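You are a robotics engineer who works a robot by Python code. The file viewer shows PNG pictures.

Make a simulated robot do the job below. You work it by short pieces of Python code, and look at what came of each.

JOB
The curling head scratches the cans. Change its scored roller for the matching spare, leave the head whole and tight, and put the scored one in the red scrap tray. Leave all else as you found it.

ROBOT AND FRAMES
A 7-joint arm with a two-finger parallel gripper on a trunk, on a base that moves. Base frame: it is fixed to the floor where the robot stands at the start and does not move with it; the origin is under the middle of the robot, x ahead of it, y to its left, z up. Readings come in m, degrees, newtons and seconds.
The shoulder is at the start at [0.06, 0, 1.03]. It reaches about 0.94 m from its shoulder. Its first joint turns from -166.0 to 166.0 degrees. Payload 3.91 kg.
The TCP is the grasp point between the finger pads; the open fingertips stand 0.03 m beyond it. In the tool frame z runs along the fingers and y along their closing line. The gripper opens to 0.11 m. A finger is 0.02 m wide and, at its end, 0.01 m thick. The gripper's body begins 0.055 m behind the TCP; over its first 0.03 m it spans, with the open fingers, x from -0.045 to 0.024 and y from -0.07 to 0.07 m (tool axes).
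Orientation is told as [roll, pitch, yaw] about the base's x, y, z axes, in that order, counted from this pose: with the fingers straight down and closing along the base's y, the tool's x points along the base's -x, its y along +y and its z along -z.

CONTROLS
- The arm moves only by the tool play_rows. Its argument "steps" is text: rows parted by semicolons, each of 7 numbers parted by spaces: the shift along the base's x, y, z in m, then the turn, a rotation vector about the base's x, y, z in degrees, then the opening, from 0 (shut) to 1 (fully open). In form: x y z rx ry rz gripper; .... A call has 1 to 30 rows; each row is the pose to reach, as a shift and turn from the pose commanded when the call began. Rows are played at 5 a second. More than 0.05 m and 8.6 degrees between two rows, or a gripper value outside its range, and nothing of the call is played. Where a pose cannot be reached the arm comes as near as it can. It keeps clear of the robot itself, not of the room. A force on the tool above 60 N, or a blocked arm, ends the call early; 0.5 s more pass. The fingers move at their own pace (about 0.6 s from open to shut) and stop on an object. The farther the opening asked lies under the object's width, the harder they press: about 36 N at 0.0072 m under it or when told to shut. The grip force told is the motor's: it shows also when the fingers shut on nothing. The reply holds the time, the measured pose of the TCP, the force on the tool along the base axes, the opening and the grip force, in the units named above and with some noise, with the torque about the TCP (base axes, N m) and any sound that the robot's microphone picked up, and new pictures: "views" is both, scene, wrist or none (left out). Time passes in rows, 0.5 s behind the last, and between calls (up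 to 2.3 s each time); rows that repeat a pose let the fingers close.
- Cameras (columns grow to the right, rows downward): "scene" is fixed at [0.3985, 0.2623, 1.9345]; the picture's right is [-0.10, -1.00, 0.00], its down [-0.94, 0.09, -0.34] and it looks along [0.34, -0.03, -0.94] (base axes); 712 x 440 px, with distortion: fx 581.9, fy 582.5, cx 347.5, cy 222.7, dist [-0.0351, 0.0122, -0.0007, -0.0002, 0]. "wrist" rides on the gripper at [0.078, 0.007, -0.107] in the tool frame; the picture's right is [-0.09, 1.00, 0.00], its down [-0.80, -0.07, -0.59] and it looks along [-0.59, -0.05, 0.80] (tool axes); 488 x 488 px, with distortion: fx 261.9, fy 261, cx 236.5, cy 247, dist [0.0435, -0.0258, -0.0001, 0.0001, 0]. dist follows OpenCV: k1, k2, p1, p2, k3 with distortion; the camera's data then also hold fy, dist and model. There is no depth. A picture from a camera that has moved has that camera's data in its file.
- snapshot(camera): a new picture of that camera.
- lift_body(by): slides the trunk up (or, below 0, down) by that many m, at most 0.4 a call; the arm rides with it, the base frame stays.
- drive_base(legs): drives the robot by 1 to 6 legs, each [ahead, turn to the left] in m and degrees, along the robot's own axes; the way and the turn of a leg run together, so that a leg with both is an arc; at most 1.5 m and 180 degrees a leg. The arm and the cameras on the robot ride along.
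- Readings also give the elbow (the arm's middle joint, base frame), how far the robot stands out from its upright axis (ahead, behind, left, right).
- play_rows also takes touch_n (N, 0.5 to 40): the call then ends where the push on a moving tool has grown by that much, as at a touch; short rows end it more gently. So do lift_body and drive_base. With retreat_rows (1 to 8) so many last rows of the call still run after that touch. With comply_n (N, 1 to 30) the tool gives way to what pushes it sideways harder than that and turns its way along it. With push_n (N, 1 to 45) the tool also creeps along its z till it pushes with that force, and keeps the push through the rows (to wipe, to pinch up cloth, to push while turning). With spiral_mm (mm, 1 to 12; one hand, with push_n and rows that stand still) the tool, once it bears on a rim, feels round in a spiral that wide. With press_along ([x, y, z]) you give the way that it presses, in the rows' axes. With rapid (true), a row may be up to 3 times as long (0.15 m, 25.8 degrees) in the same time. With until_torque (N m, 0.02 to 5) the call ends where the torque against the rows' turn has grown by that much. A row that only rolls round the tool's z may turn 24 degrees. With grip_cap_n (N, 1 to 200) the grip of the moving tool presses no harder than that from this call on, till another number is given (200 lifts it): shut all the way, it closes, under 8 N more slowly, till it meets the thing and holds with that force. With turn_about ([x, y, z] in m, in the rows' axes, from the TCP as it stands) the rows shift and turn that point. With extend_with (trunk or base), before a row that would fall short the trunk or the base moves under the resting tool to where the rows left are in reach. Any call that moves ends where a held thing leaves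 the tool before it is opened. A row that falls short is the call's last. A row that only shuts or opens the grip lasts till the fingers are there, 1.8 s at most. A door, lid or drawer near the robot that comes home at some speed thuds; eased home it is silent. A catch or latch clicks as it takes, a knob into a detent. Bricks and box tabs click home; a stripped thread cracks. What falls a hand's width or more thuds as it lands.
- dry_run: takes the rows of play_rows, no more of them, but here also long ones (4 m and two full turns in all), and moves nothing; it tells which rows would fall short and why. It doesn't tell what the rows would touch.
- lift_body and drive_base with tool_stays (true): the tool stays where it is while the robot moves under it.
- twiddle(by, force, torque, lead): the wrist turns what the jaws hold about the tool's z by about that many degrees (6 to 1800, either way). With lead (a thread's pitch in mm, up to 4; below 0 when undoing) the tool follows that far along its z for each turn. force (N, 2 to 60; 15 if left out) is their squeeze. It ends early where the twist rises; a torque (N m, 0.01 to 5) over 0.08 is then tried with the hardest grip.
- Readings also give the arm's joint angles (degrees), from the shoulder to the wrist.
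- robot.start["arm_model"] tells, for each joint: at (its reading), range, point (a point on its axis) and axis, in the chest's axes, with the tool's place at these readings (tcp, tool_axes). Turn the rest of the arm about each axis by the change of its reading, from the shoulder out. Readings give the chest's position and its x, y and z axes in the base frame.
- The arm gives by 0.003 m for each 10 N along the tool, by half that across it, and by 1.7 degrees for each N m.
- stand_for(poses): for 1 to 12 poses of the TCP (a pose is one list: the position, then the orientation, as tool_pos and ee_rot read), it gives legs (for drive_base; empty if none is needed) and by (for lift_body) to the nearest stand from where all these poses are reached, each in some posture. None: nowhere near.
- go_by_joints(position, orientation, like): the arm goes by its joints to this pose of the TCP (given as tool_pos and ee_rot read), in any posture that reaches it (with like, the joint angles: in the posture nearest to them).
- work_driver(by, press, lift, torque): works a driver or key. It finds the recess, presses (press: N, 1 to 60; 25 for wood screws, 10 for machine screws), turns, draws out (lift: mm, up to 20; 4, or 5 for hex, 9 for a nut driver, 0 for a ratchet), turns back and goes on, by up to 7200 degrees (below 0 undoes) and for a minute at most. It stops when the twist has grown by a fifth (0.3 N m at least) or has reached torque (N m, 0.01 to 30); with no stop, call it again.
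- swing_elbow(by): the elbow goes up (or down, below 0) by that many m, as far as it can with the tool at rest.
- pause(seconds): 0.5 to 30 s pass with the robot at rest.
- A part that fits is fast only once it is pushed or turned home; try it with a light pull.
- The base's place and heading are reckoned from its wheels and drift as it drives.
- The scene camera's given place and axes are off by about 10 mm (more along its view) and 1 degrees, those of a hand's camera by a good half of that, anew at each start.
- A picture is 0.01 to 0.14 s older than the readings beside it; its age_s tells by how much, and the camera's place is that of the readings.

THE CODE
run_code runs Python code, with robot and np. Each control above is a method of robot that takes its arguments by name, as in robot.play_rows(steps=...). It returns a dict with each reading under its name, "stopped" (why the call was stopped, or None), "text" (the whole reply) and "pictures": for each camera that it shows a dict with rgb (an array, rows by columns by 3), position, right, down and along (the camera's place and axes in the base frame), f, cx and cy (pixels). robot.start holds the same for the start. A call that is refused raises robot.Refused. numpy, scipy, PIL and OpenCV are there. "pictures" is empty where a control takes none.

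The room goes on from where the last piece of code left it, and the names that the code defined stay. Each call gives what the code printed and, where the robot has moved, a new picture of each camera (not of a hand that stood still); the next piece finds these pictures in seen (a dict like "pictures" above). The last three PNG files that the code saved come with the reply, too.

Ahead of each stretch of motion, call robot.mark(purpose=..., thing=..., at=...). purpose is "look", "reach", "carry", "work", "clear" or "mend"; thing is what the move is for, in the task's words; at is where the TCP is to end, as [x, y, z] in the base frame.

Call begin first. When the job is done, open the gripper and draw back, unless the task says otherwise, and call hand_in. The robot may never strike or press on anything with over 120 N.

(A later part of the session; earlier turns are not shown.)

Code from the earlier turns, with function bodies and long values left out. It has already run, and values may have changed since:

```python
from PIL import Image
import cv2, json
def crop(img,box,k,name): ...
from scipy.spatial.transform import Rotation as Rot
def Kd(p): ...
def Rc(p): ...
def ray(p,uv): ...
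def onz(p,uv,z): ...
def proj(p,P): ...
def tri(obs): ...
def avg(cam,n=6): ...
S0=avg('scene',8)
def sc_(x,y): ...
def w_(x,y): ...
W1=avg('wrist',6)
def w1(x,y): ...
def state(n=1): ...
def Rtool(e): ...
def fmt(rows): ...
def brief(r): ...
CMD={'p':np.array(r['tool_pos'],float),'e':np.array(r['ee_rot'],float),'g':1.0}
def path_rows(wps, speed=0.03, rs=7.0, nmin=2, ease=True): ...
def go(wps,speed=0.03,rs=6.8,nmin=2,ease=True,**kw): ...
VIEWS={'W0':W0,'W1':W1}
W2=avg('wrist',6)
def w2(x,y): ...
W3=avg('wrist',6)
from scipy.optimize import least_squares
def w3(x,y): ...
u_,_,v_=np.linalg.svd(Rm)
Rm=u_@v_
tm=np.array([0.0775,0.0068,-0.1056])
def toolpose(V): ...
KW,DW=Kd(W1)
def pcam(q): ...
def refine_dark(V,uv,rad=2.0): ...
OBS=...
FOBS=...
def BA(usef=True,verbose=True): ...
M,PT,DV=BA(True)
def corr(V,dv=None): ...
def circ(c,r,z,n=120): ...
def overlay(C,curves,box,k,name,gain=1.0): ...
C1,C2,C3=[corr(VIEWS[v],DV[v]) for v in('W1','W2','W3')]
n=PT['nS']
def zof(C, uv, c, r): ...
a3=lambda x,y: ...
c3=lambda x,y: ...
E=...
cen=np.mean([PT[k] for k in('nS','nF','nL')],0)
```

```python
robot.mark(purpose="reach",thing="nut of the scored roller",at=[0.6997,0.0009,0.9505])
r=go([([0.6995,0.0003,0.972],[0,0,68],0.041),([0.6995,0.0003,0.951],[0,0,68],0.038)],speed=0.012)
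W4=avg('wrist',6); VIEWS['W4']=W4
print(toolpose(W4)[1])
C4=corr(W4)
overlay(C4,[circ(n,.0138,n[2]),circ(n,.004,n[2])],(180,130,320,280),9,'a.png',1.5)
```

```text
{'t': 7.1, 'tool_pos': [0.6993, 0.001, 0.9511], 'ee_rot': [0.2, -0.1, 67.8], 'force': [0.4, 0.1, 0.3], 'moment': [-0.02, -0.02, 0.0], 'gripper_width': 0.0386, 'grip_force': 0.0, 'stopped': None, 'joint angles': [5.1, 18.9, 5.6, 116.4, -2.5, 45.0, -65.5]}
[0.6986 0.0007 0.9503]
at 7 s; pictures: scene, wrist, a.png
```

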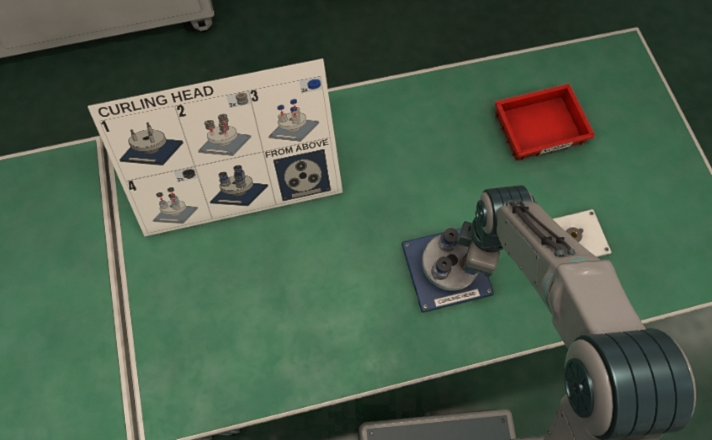

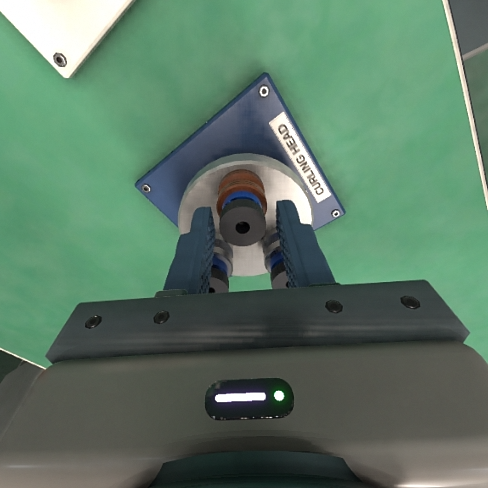

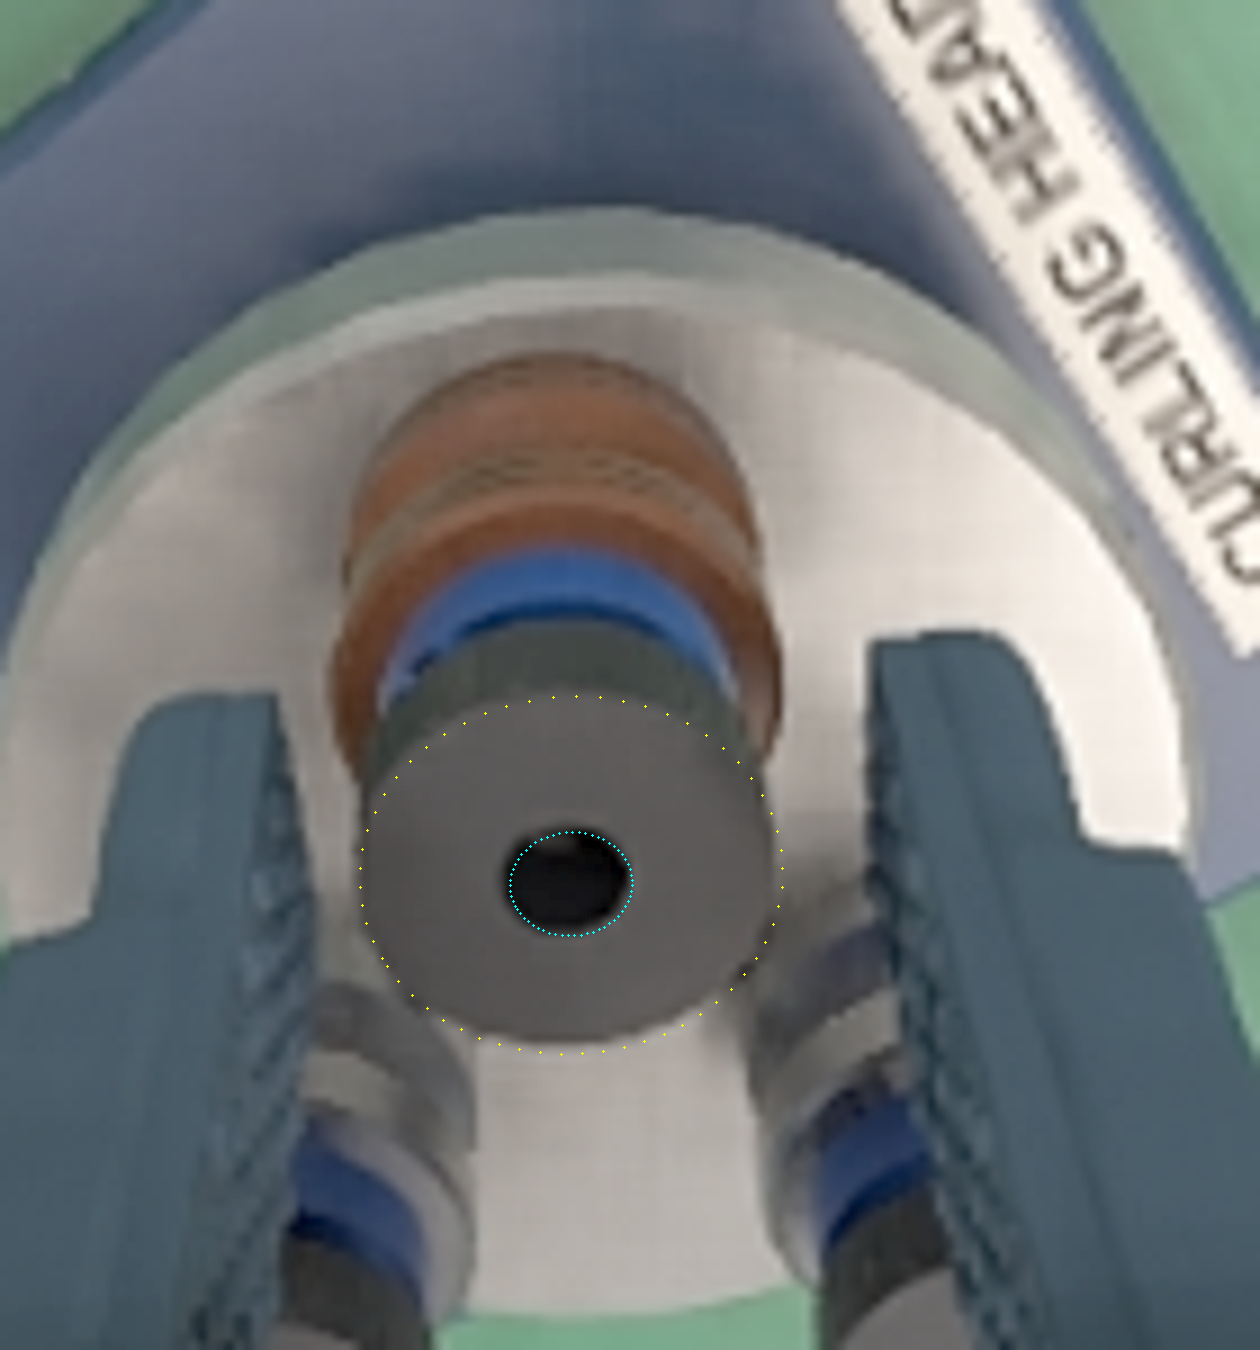

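```python
def blob(V,uv,rad=3,dark=True):
    g=cv2.cvtColor(V['rgb'],cv2.COLOR_RGB2GRAY).astype(np.float32)
    c=np.array(uv,float)
    for it in range(6):
        k=8;N=int(2*rad*k)+1
        xs=c[0]+(np.arange(N)-N//2)/k; ys=c[1]+(np.arange(N)-N//2)/k
        X,Y=np.meshgrid(xs,ys); pa=cv2.remap(g,X.astype(np.float32),Y.astype(np.float32),cv2.INTER_CUBIC)
        m=(X-c[0])**2+(Y-c[1])**2<=rad*rad
        th=(pa[m].min()+np.percentile(pa[m],85))/2
        w=np.clip(th-pa,0,None)*m
        c=np.array([(w*X).sum(),(w*Y).sum()])/w.sum()
    return tuple(c)
def addscrews(vn,names=('bFL','bFR','bBR','bBL','wFL','wBL')):
    V=VIEWS[vn]; C=corr(V)
    for k in names:
        uv=proj(C,PT[k])[0]
        if 5<uv[0]<483 and 5<uv[1]<283:
            d=np.linalg.norm(PT[k]-C['position']); rad=max(2,0.003*262/d)
            b=blob(V,uv,rad); print(vn,k,uv,np.array(b)-uv); OBS[k][vn]=b
addscrews('W4',('bFL','bFR','bBR','wBL'))
OBS['nS']['W4']=(180+566/9-.5,130+879/9-.5)
FOBS+= [(0.038,1,-1,(180+277/9-.5,130+694/9-.5)),(0.038,1,1,(180+870/9-.5,130+642/9-.5))]
M,PT,DV=BA()
def intool(vn,P):
    Rt,pt=toolpose(VIEWS[vn]); dv=DV.get(vn,np.zeros(6)); Rt=Rot.from_rotvec(dv[3:]).as_matrix()@Rt; pt=pt+dv[:3]
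    return Rt.T@(P-pt),P-pt
print(intool('W4',PT['nS']))
```

```text
W4 bFL [335.9536 213.8811] [-0.1825 -0.1313]
W4 bFR [264.0203  91.6482] [-0.349  -0.6288]
W4 bBR [145.7664 189.0042] [-0.5365 -0.2488]
W4 wBL [59.7269 59.482 ] [-1.7196 -0.2209]
cost 26.69326302271719 71 mount [ 0.0049 -0.0046 -0.0054] [-0.2935  0.0667  0.3955] sd [0.0006 0.0005 0.0011] [0.1527 0.1815 0.1826] finger [0.0092 0.0302]
bFL [0.6365 0.0865 0.8332] [0.0006 0.0008 0.0017]
bFR [ 0.6573 -0.0425  0.8332] [0.0005 0.0005 0.0017]
bBR [ 0.7857 -0.022   0.8332] [0.0009 0.0007 0.0017]
bBL [0.7652 0.107  0.8332] [0.0009 0.0011 0.0017]
wFL [ 0.6982 -0.1395  0.8295] [0.001  0.0009 0.0027]
wBL [ 0.7781 -0.1266  0.8295] [0.0014 0.001  0.0027]
nS [0.6999 0.0008 0.931 ] [0.0005 0.0006 0.0015]
nF [0.7454 0.0376 0.931 ] [0.0007 0.0008 0.0015]
nL [0.6905 0.0584 0.9309] [0.0005 0.0008 0.0015]
brass [ 0.7331 -0.1777  0.8501] [0.0026 0.0022 0.0059]
W0 [ 0.0019 -0.0003  0.0001] [ 0.0643 -0.0749 -0.0016]
W1 [-0.      0.0001 -0.0001] [-0.0157  0.0077  0.0477]
W2 [-0.0003 -0.      0.    ] [-0.0083  0.0048 -0.0354]
W3 [ 0.0003 -0.0004  0.0002] [ 0.0022 -0.0292  0.0361]
W4 [-0.      0.0003 -0.0001] [ 0.0192  0.0383 -0.0375]
(array([-0.0003, -0.0014,  0.0192]), array([ 0.0013, -0.0002, -0.0192]))
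at 7 s; pictures: none, as the robot has not moved
```

```python
robot.mark(purpose="work",thing="nut of the scored roller",at=[0.7,0.0008,0.958])
r=go([([0.7008,0.0002,0.951],[0,0,68],0.033),([0.7008,0.0002,0.951],[0,0,68],0.024)],nmin=2,speed=0.001) if False else None
rows=[[0.0013,-0.0001,0,0,0,0,0.032/0.11],[0.0013,-0.0001,0,0,0,0,0.024/0.11]]
r=robot.play_rows(steps=fmt(rows)); CMD['p']=CMD['p']+[0.0013,-0.0001,0]; CMD['g']=0.024/.11
brief(r)
W5=avg('wrist',6); VIEWS['W5']=W5; print(toolpose(W5)[1])
if abs(r['force'][0])<6 and abs(r['force'][1])<6:
    r=robot.twiddle(by=-720,lead=-1.25,torque=0.8,force=20)
    print(r['text'])
    W6=avg('wrist',6); VIEWS['W6']=W6; print(toolpose(W6)[1])
    overlay(corr(W6),[circ(n,.0138,n[2]),circ(n,.004,n[2])],(180,130,320,280),8,'b.png',1.5)
overlay(corr(W5),[circ(n,.0138,n[2]),circ(n,.004,n[2])],(180,130,320,280),8,'a.png',1.5)
```

```text
{'t': 7.8, 'tool_pos': [0.6998, 0.0007, 0.9521], 'ee_rot': [0.2, -0.1, 67.8], 'force': [0.3, -0.1, 0.6], 'moment': [-0.01, -0.06, 0.0], 'gripper_width': 0.027, 'grip_force': 14.2, 'stopped': None, 'joint angles': [5.2, 19.1, 5.6, 116.0, -2.5, 45.2, -65.6]}
[0.6994 0.0009 0.951 ]
t: 63.5
tool_pos: [0.7009, -0.0, 0.9547]
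ee_rot: [0.1, -0.1, 68.8]
force: [0.4, 0.3, -0.3]
mean force: [-0.14, -0.16, 0.11]
moment: [-0.01, 0.04, 0.02]
gripper_width: 0.0422
grip_force: 0.0
joint angles: [27.4, 21.2, 32.1, 116.0, -15.0, 47.0, -55.2]
elbow: [0.4242, -0.0585, 1.3736]
trunk travel left (down, up): [-0.474, 0.136]
robot x, y, heading: [0.2106, 0.0009, 0.5]
stands out: [0.554, 0.25, 0.258, 0.258]
chest position: [0.208, 0.0016, 1.029]
chest axes: [[1.0, 0.0062, -0.0001], [-0.0062, 1.0, -0.0001], [0.0001, 0.0001, 1.0]]
fingers rolled: -720.0
strokes: 6
[0.7006 0.0001 0.9536]
at 64 s; pictures: scene, wrist, b.png, a.png
```

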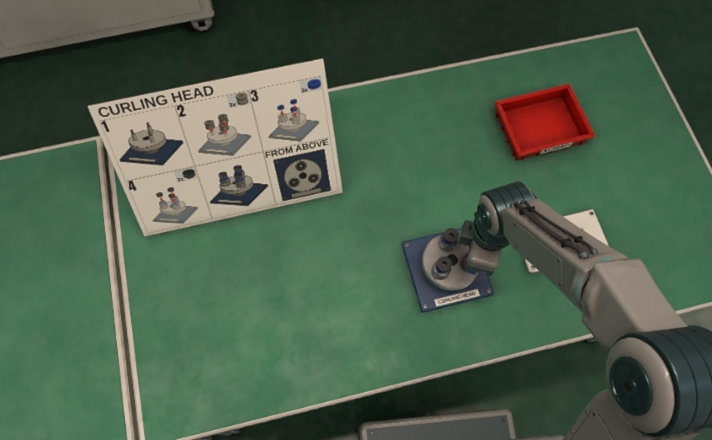

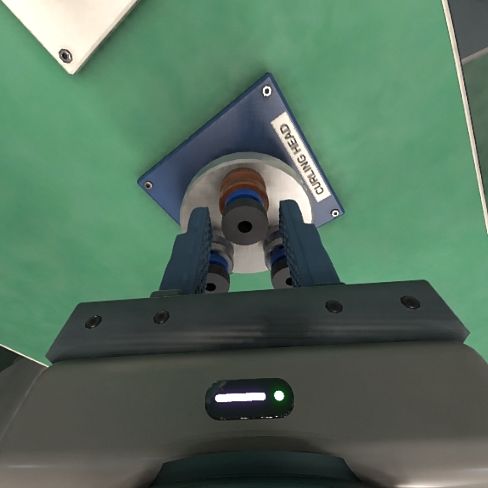

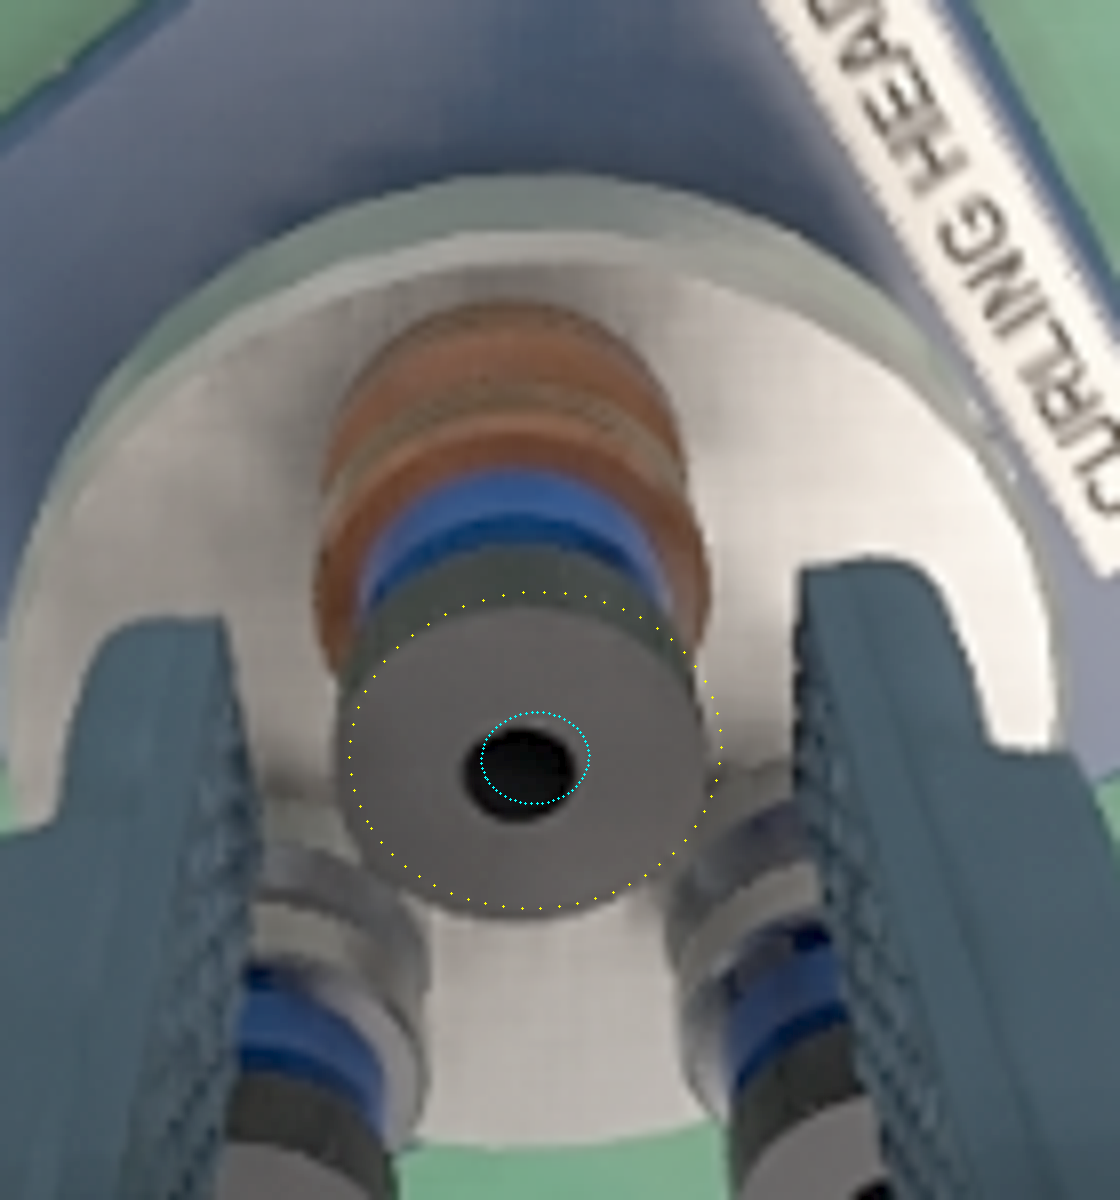

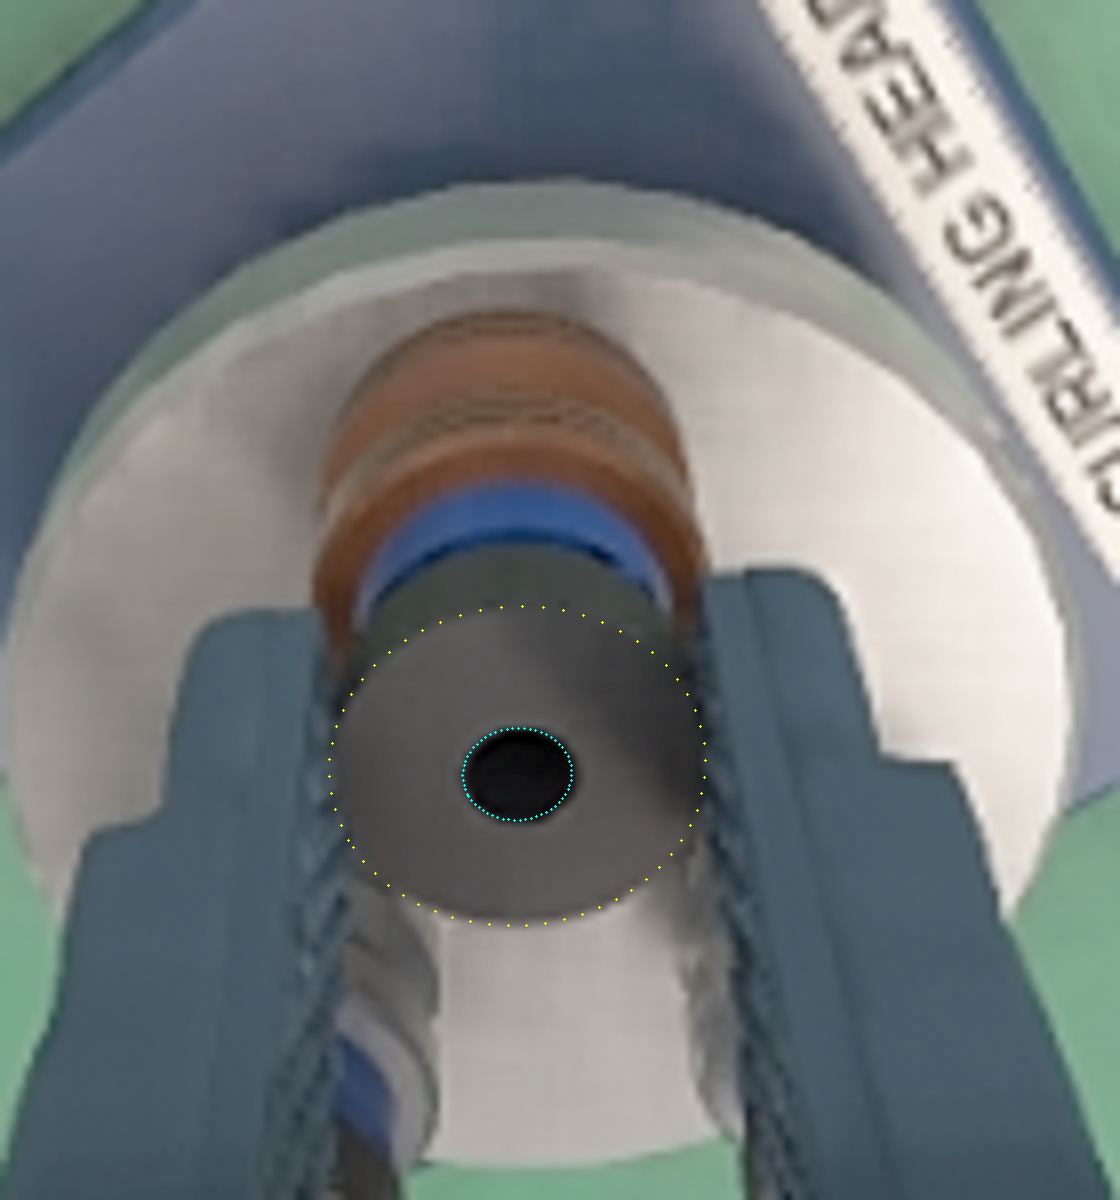

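```python
r=robot.twiddle(by=-1800,lead=-1.25,force=20)
print(r['text'])
W7=avg('wrist',6); VIEWS['W7']=W7; print(toolpose(W7)[1])
overlay(corr(W7),[circ(n,.0138,n[2]),circ(n,.004,n[2])],(180,130,320,280),8,'b.png',1.5)
```

```text
t: 121.8
tool_pos: [0.6994, 0.0005, 0.9639]
ee_rot: [0.3, -0.4, -150.8]
force: [0.2, 0.0, -0.6]
moment: [0.0, -0.01, 0.02]
gripper_width: 0.0272
grip_force: 20.8
joint angles: [55.1, 38.9, 73.3, 115.2, -44.1, 60.8, -169.5]
elbow: [0.4407, -0.1809, 1.3181]
trunk travel left (down, up): [-0.475, 0.135]
robot x, y, heading: [0.2106, 0.0009, 0.5]
stands out: [0.591, 0.25, 0.258, 0.262]
chest position: [0.2089, 0.0004, 1.0291]
chest axes: [[1.0, 0.0062, -0.0001], [-0.0062, 1.0, 0.0], [0.0001, 0.0, 1.0]]
fingers rolled: -860.0
strokes: 6
stopped: it has come off its thread and is still held
[0.7003 0.0004 0.964 ]
at 122 s; pictures: scene, wrist, b.png
```

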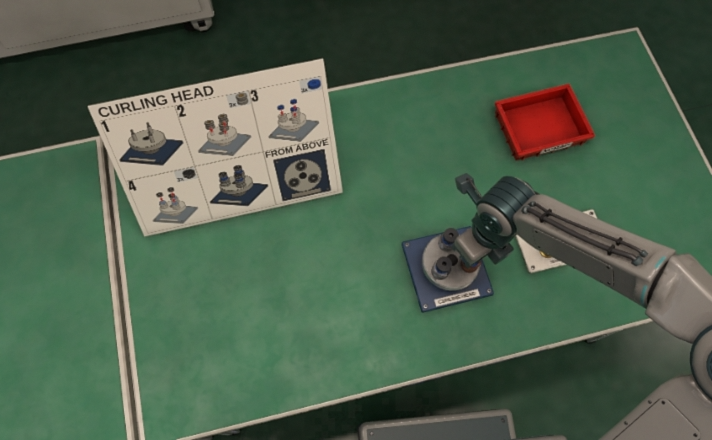

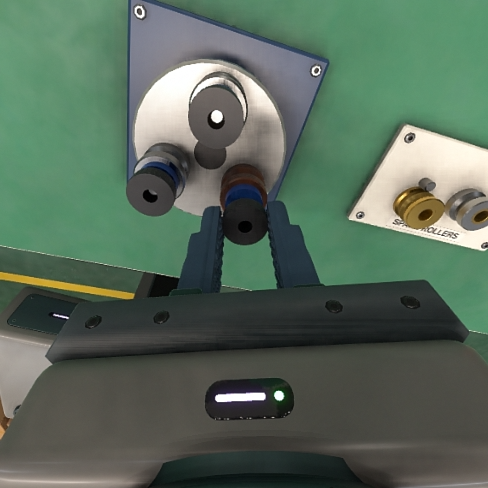

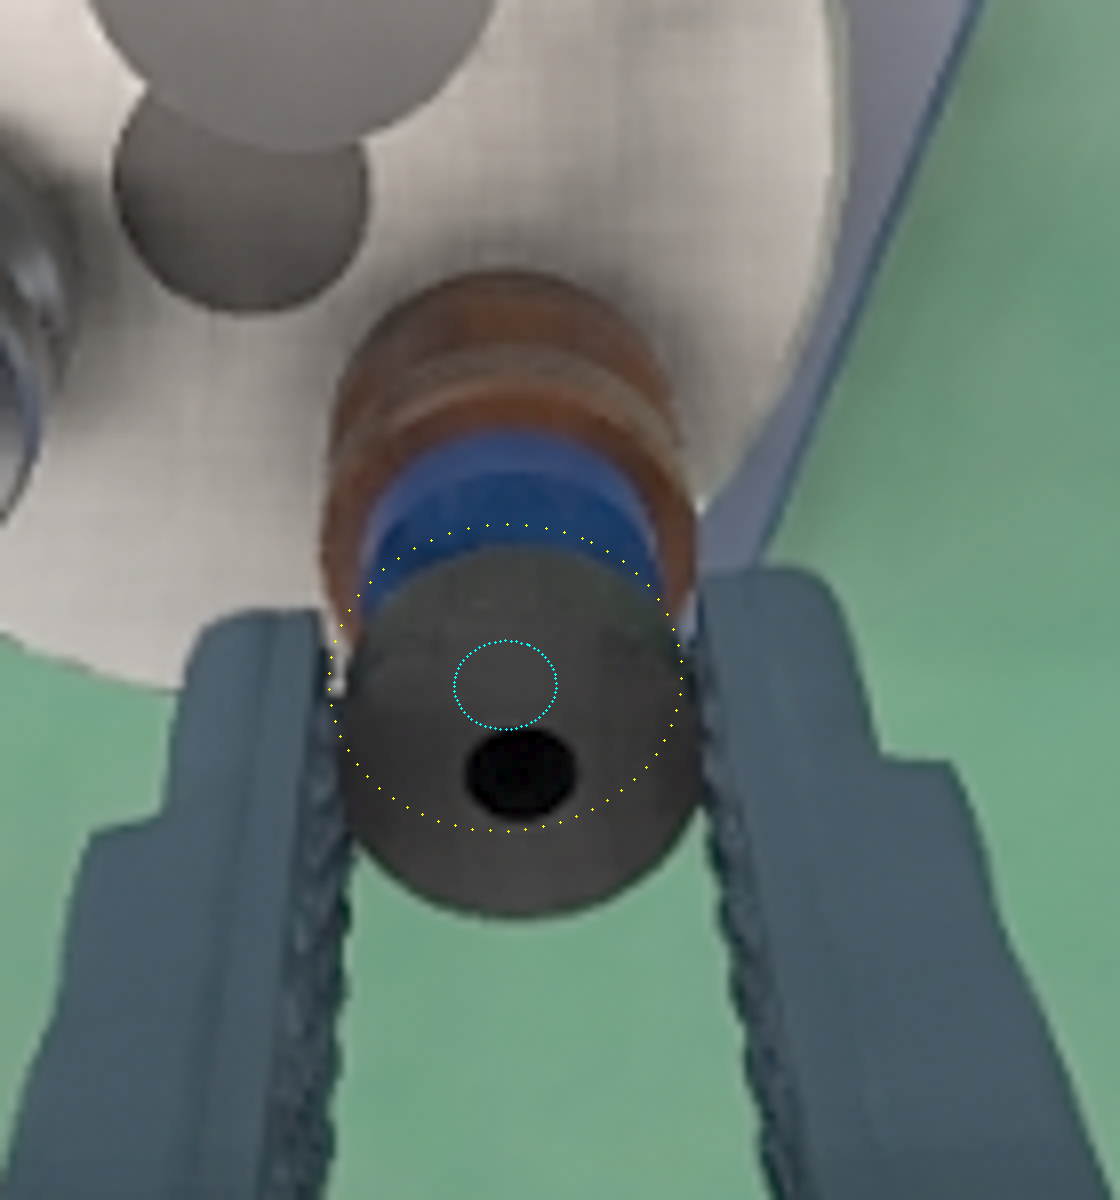

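```python
crop(W7['rgb'],(110,0,340,250),5,'a.png')
crop(W7['rgb'],(340,115,488,260),9,'b.png')
addscrews('W5',('bFL','bFR','bBR','wBL')); addscrews('W6',('bFL','bFR','bBR','wBL')); addscrews('W7',('bBL','bBR','wBL','wFL'))
print(proj(corr(W7),[PT['nF'],PT['nL'],PT['brass']]))
```

```text
W5 bFL [336.5892 212.7505] [0.5971 0.4096]
W5 bFR [264.7815  90.1486] [0.7282 0.3819]
W5 bBR [146.379  187.9168] [0.4047 0.3203]
W5 wBL [59.929  58.2557] [0.1819 0.9398]
W6 bFL [336.2972 213.1046] [-1.1912  0.135 ]
W6 bFR [267.8559  90.4217] [-1.3512  0.2998]
W6 bBR [148.2857 185.4041] [-0.7999  0.2721]
W6 wBL [64.9762 54.7545] [-1.4202  0.703 ]
W7 bBL [136.1662   9.1682] [2.4469 1.7902]
W7 bBR [313.8867  69.2645] [2.3642 0.9491]
W7 wBL [407.565  135.9656] [2.7286 2.0596]
W7 wFL [358.4688 213.5495] [1.8789 2.0559]
[[214.0028 114.93  ]
 [147.5044 193.2113]
 [422.8874 208.9039]]
at 122 s; pictures: a.png, b.png
```

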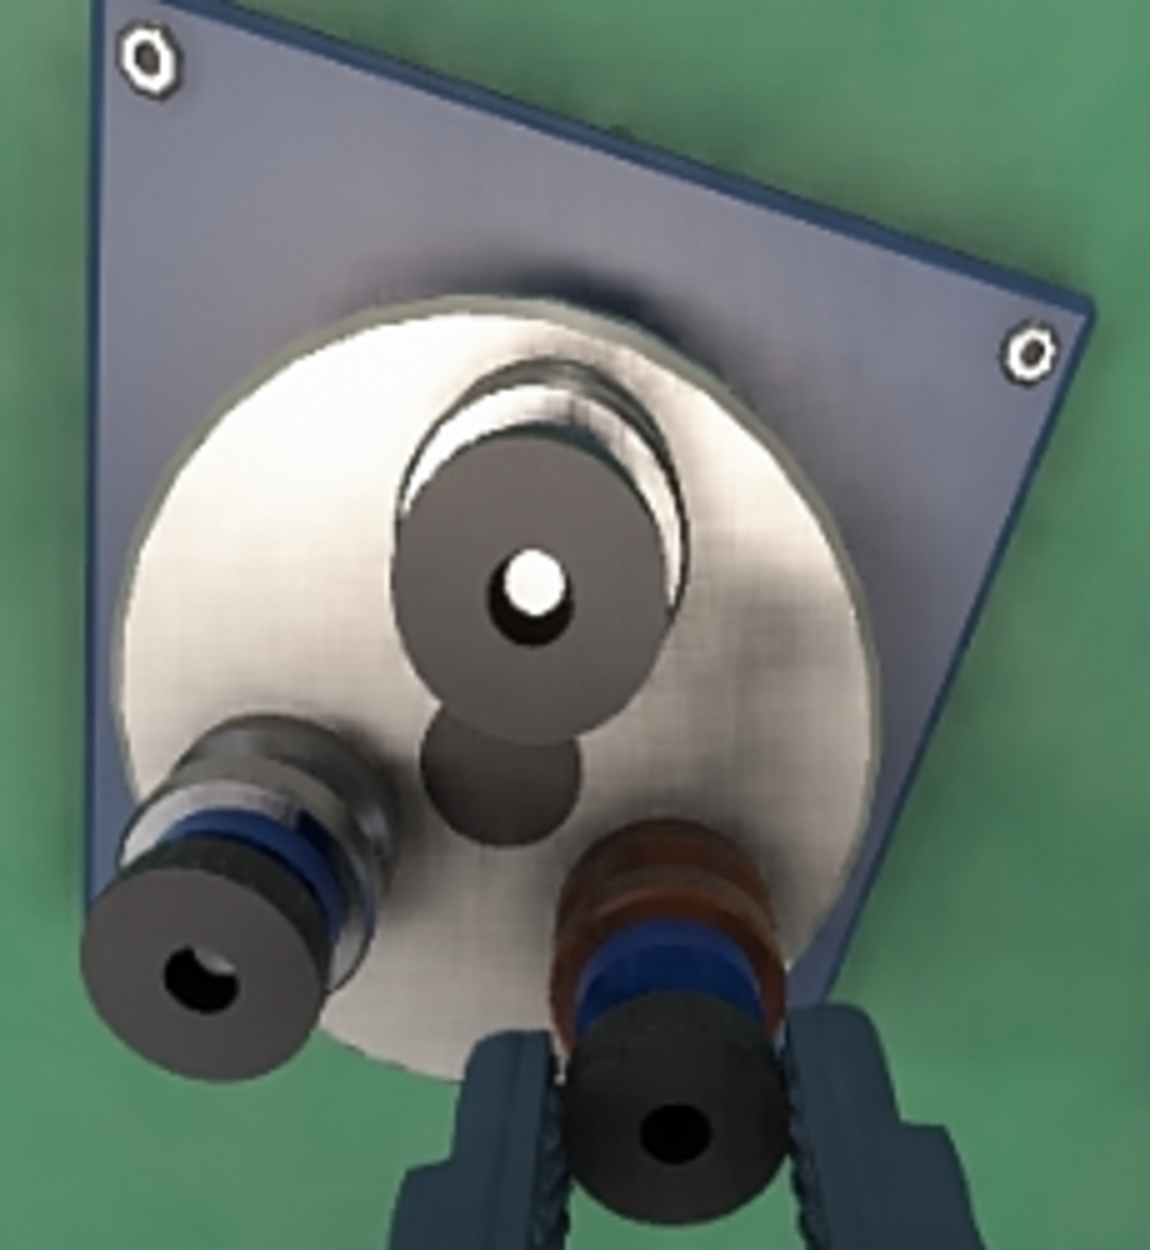

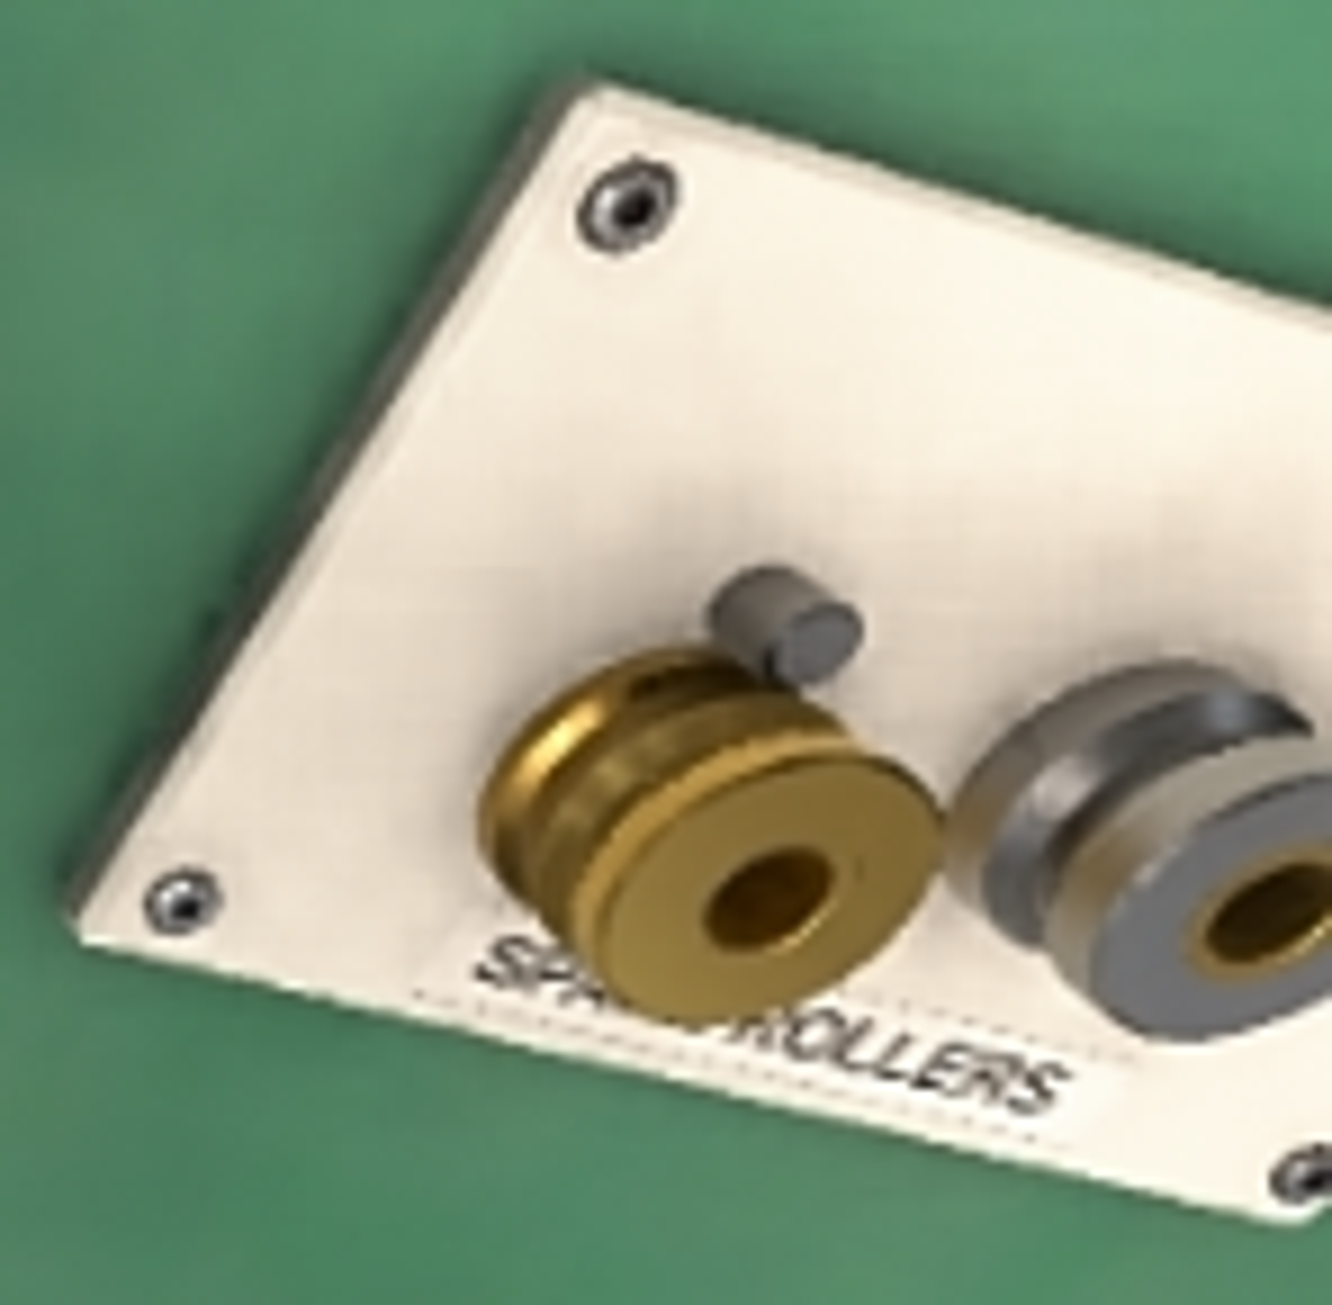

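```python
a7=lambda x,y:(110+x/5-.5,y/5-.5); b7=lambda x,y:(340+x/9-.5,115+y/9-.5); s2=lambda x,y:(x/10-.5,60+y/10-.5)
OBS['nF']['W7']=a7(531,597); OBS['nL']['W7']=a7(201,978); OBS['brass']['W7']=b7(768,898)
OBS['nS']['W5']=(180+519/8-.5,130+775/8-.5)
OBS['steel']={'W2':s2(294,448),'W7':b7(1275,912)}
OBS['peg1']={'W7':b7(818,643),'W2':s2(922,712)}
# the hex sockets' dark centres lie under the head's top: drop the two most oblique
M,PT,DV=BA()
C7=corr(W7,DV['W7']); C2=corr(W2,DV['W2'])
st=PT['steel']
overlay(C2,[circ(st,.0165,st[2]),circ(st,.0165,st[2]-.025),circ(st,.006,st[2])],(0,60,130,150),10,'a.png')
print('peg2',[onz(C2,s2(130,425),z) for z in (PT['peg1'][2],)])
print('stud top',tri([(C7,a7(535,582)),(corr(W3,DV['W3']),w3(474,1053))]),[onz(C7,a7(535,582),z) for z in (.92,.923,.926)])
# scene camera correction from shared points
sp={'bFL':sc_(213,668),'bFR':sc_(595,574),'bBR':sc_(472,210),'bBL':sc_(103,298),'wFL':sc_(858,434),'wBL':sc_(775,212),'nS':sc_(507,370),'nL':sc_(322,414),'nF':sc_(366,240),'brass':sc_(968,305),'steel':sc_(1104,237)}
def scam(x):
    R=Rot.from_rotvec(x[3:]).as_matrix()@Rc(S0); C=dict(S0); C.update(position=S0['position']+x[:3],right=R[:,0],down=R[:,1],along=R[:,2]); return C
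o=least_squares(lambda x:np.concatenate([((proj(scam(x),[PT[k] for k in sp])-np.array(list(sp.values())))/.4).ravel(),x[:3]/.012,x[3:]/np.radians(1)]),np.zeros(6),x_scale=.01)
SC=scam(o.x); print(o.x,2*o.cost)
print('peg2 scene',onz(SC,sc_(1146,213),PT['peg1'][2]),'peg1',onz(SC,sc_(928,262),PT['peg1'][2]))
print('tray corner',tri([(SC,(480+305/8,70+685/8)),(C2,w2(246,770))]))
for z in (.87,):
    T=[onz(SC,(480+a[0]/8,70+a[1]/8),z) for a in [(122,258),(712,108),(918,530),(305,685)]]; print(np.array(T),np.mean(T,0))
print('edge',onz(SC,(300,405),.824),onz(SC,(700,300),.824))
```

```text
cost 44.68439990303549 105 mount [ 0.0055 -0.0038 -0.0057] [-0.3679 -0.1745  0.3365] sd [0.0005 0.0004 0.0011] [0.1153 0.1325 0.1639] finger [0.0094 0.0302]
bFL [0.6369 0.0856 0.834 ] [0.0004 0.0005 0.0014]
bFR [ 0.6575 -0.0431  0.8341] [0.0003 0.0003 0.0014]
bBR [ 0.786  -0.0228  0.8341] [0.0005 0.0005 0.0014]
bBL [0.7654 0.1061 0.8341] [0.0006 0.0006 0.0014]
wFL [ 0.6977 -0.1398  0.832 ] [0.0006 0.0005 0.0014]
wBL [ 0.7776 -0.1271  0.832 ] [0.0007 0.0006 0.0014]
nS [0.6997 0.0001 0.9318] [0.0003 0.0003 0.0012]
nF [0.745  0.0367 0.9321] [0.0004 0.0004 0.0012]
nL [0.6905 0.0576 0.9317] [0.0004 0.0004 0.0012]
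brass [ 0.7307 -0.1764  0.8564] [0.0007 0.0007 0.0014]
steel [ 0.7507 -0.2265  0.8566] [0.0009 0.0009 0.0015]
peg1 [ 0.7525 -0.1708  0.842 ] [0.0007 0.0007 0.0015]
W0 [ 0.0026  0.0003 -0.0002] [ 0.0784 -0.1235  0.0383]
W1 [ 0.0002  0.0003 -0.0003] [ 0.0337 -0.0522  0.0805]
W2 [-0.0003 -0.      0.    ] [ 0.0146 -0.0179 -0.0334]
W3 [ 0.0002 -0.0005  0.0002] [-0.0266 -0.0291  0.0558]
W4 [0.0001 0.0002 0.0001] [-0.0023  0.0244 -0.0186]
W5 [ 0.0003 -0.0004 -0.0001] [-0.0665 -0.0041 -0.0462]
W6 [-0.0007  0.      0.0002] [ 0.0103  0.0652 -0.0181]
W7 [ 0.0001  0.0004 -0.0002] [ 0.0591  0.0394 -0.0115]
peg2 [array([ 0.7634, -0.2498,  0.842 ])]
stud top (array([0.7458, 0.0371, 0.9309]), [0.00036733094436926814, 0.0003673309443691443]) [array([0.7439, 0.0366, 0.92  ]), array([0.7445, 0.0367, 0.923 ]), array([0.7451, 0.0368, 0.926 ])]
[ 0.0003  0.0011  0.008  -0.0071 -0.015   0.0097] 4.087768802921441
peg2 scene [ 0.7628 -0.2495  0.842 ] peg1 [ 0.7518 -0.1716  0.842 ]
tray corner (array([ 0.9313, -0.1465,  0.8589]), [0.0014463686576959803, 0.0014463686576959406])
[[ 1.0577 -0.1192  0.87  ]
 [ 1.0924 -0.2903  0.87  ]
 [ 0.9586 -0.3156  0.87  ]
 [ 0.9264 -0.1438  0.87  ]] [ 1.0087 -0.2172  0.87  ]
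edge [0.4742 0.3382 0.824 ] [ 0.6024 -0.4645  0.824 ]
at 122 s; pictures: a.png
```

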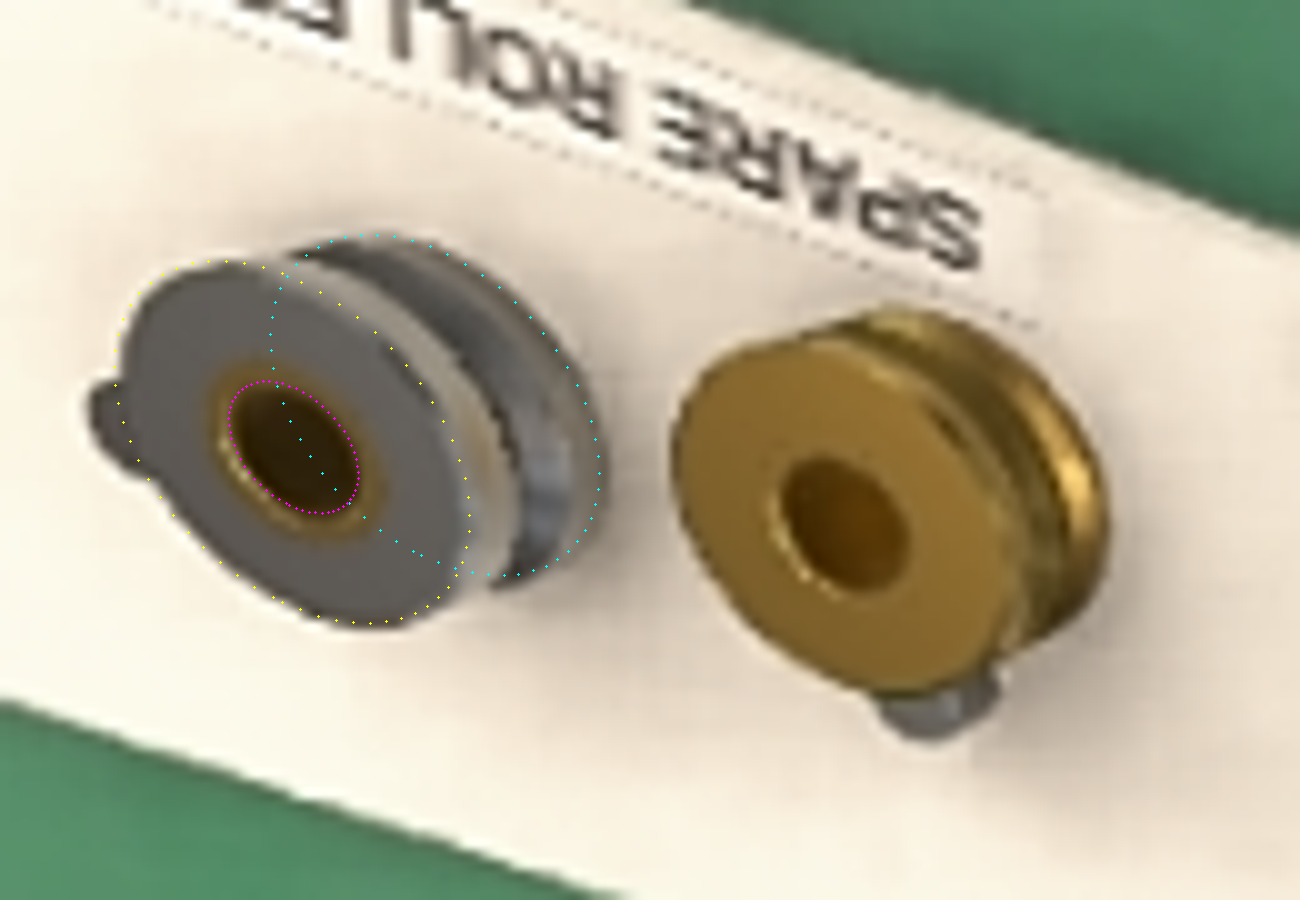

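```python
CMD.update(p=np.array([0.6999,0.0005,0.964]),e=np.array([0,0,209.2]),g=0.0235/.11)
NUTP=np.array([0.635,-0.105])
wps=[([0.6999,0.0005,0.982],[0,0,200],0.0235),([0.690,-0.020,0.995],[0,0,175],0.0235),([0.655,-0.08,0.985],[0,0,130],0.0235),([0.637,-0.103,0.94],[0,0,98],0.0235),([0.635,-0.105,0.868],[0,0,68],0.0235)]
rows,*_=path_rows(wps,0.025,8.5); print(len(rows)); d=robot.dry_run(steps=fmt(rows)); print(d['text'])
if 'every row' in d['text']:
    robot.mark(purpose="carry",thing="nut",at=[0.635,-0.105,0.858])
    r=go(wps,0.025,8.5)
    W8=avg('wrist',4); VIEWS['W8']=W8; print(toolpose(W8)[1])
    crop(W8['rgb'],(180,130,320,280),6,'a.png')
```

```text
21
every row is in reach
{'t': 123.8, 'tool_pos': [0.6883, -0.0231, 0.9933], 'ee_rot': [0.4, -0.2, 173.7], 'force': [-1.1, -0.3, 0.4], 'moment': [0.01, -0.01, -0.01], 'gripper_width': 0.0234, 'grip_force': 0.0, 'stopped': 'stopped in row 8: the held thing left the tool; the commanded pose is now the measured one', 'joint angles': [60.3, 32.1, 73.1, 115.2, -36.1, 60.4, -143.2]}
[ 0.6896 -0.0237  0.9932]
at 124 s; pictures: scene, wrist, a.png
```

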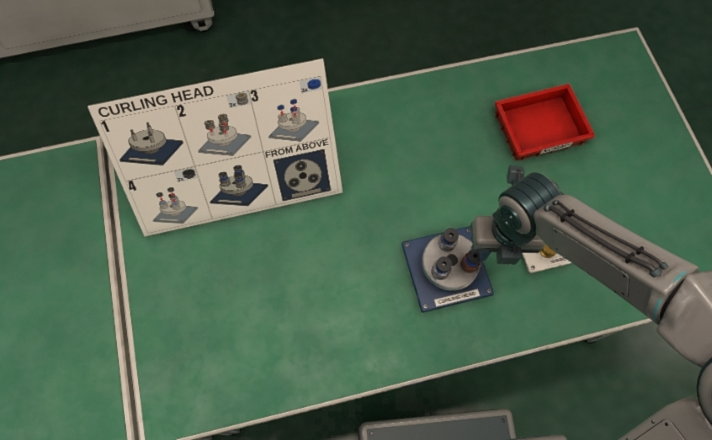

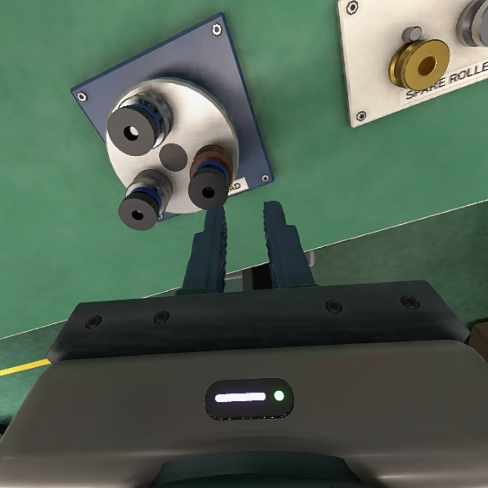

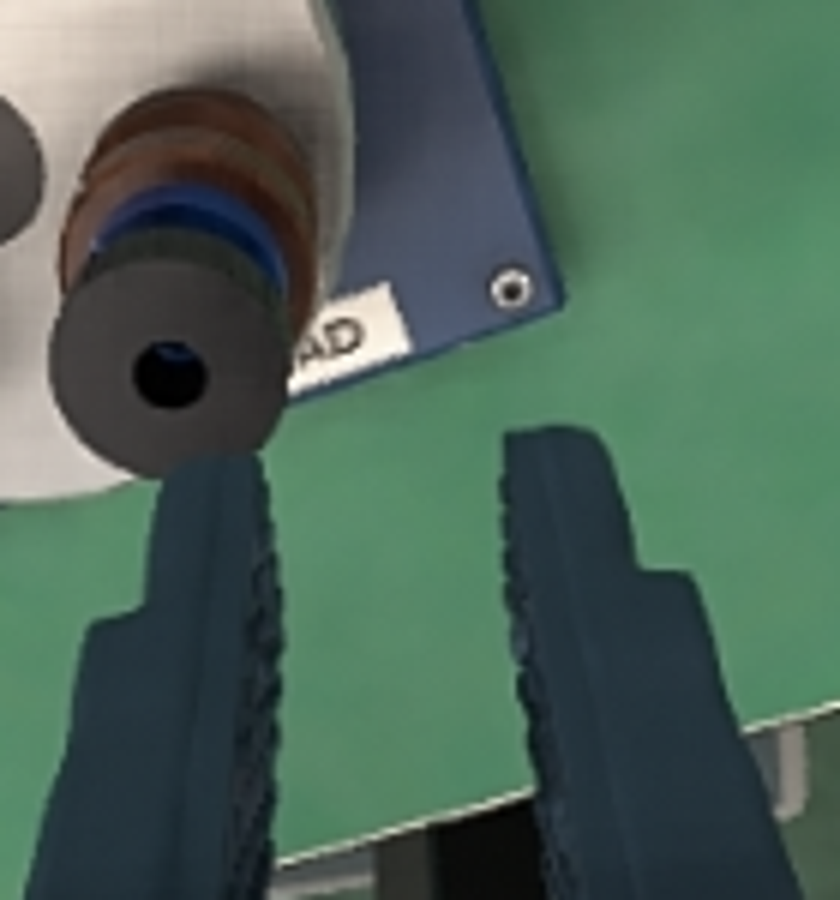

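```python
print(r['text'])
addscrews('W8',('bFR','bBL','bBR','wFL'))
def pnp(V,obs,verbose=True):
    Rt0,pt0=toolpose(V); R=Rm@Rot.from_rotvec(M[3:]).as_matrix(); t=tm+M[:3]
    P=np.array([PT[k] for k in obs]); U=np.array(list(obs.values()))
    def res(d):
        Rt=Rot.from_rotvec(d[3:]).as_matrix()@Rt0; q=((P-pt0-d[:3])@Rt-t)@R
        return np.concatenate([((pcam(q)-U)/.3).ravel(),d[:3]/.0006,d[3:]/np.radians(.1)])
    o=least_squares(res,np.zeros(6),x_scale=1e-3)
    if verbose: print('pnp',o.x[:3],np.degrees(o.x[3:]),2*o.cost,'tool',pt0+o.x[:3])
    return o.x
def fitview(vn): 
    DV[vn]=pnp(VIEWS[vn],{k:o[vn] for k,o in OBS.items() if vn in o}); return corr(VIEWS[vn],DV[vn])
C8=fitview('W8'); n=PT['nS']
uv=(180+171/6-.5,130+374/6-.5)
for z in(.932,.935,.937,.939,.941): print(onz(C8,uv,z))
overlay(C8,[circ(n,.0138,.9375),circ(n,.004,.9375),circ(n,.0138,.9285),circ(n,.0125,.918),circ(n,.0125,.908)],(175,135,245,220),13,'a.png',1.6)
S1=avg('scene',4); crop(S1['rgb'],(410,215,510,305),10,'b.png')
```

```text
t: 123.8
tool_pos: [0.6883, -0.0231, 0.9933]
ee_rot: [0.4, -0.2, 173.7]
force: [-1.1, -0.3, 0.4]
moment: [0.01, -0.01, -0.01]
gripper_width: 0.0234
grip_force: 0.0
joint angles: [60.3, 32.1, 73.1, 115.2, -36.1, 60.4, -143.2]
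elbow: [0.4075, -0.1614, 1.3444]
joints allow a turn about the tool's z of: [350.0, -50.0]
trunk travel left (down, up): [-0.476, 0.134]
robot x, y, heading: [0.2107, 0.0009, 0.5]
stands out: [0.585, 0.25, 0.258, 0.258]
chest position: [0.2088, 0.0004, 1.0303]
chest axes: [[1.0, 0.0063, 0.0], [-0.0063, 1.0, -0.0001], [0.0, 0.0001, 1.0]]
stopped in row 8: the held thing left the tool; the commanded pose is now the measured one
W8 bFR [263.5858 177.948 ] [1.2401 0.2794]
W8 bBL [79.614  96.2335] [1.2639 0.3093]
W8 bBR [215.0072  28.919 ] [1.056  0.0842]
W8 wFL [359.8765 115.9525] [1.493  0.0555]
pnp [ 0.0002  0.0008 -0.0004] [ 0.087  -0.0223 -0.054 ] 4.5307928918794715 tool [ 0.6899 -0.0229  0.9928]
[0.6975 0.0006 0.932 ]
[0.6988 0.     0.935 ]
[ 0.6997 -0.0004  0.937 ]
[ 0.7006 -0.0008  0.939 ]
[ 0.7015 -0.0012  0.941 ]
at 124 s; pictures: a.png, b.png
```

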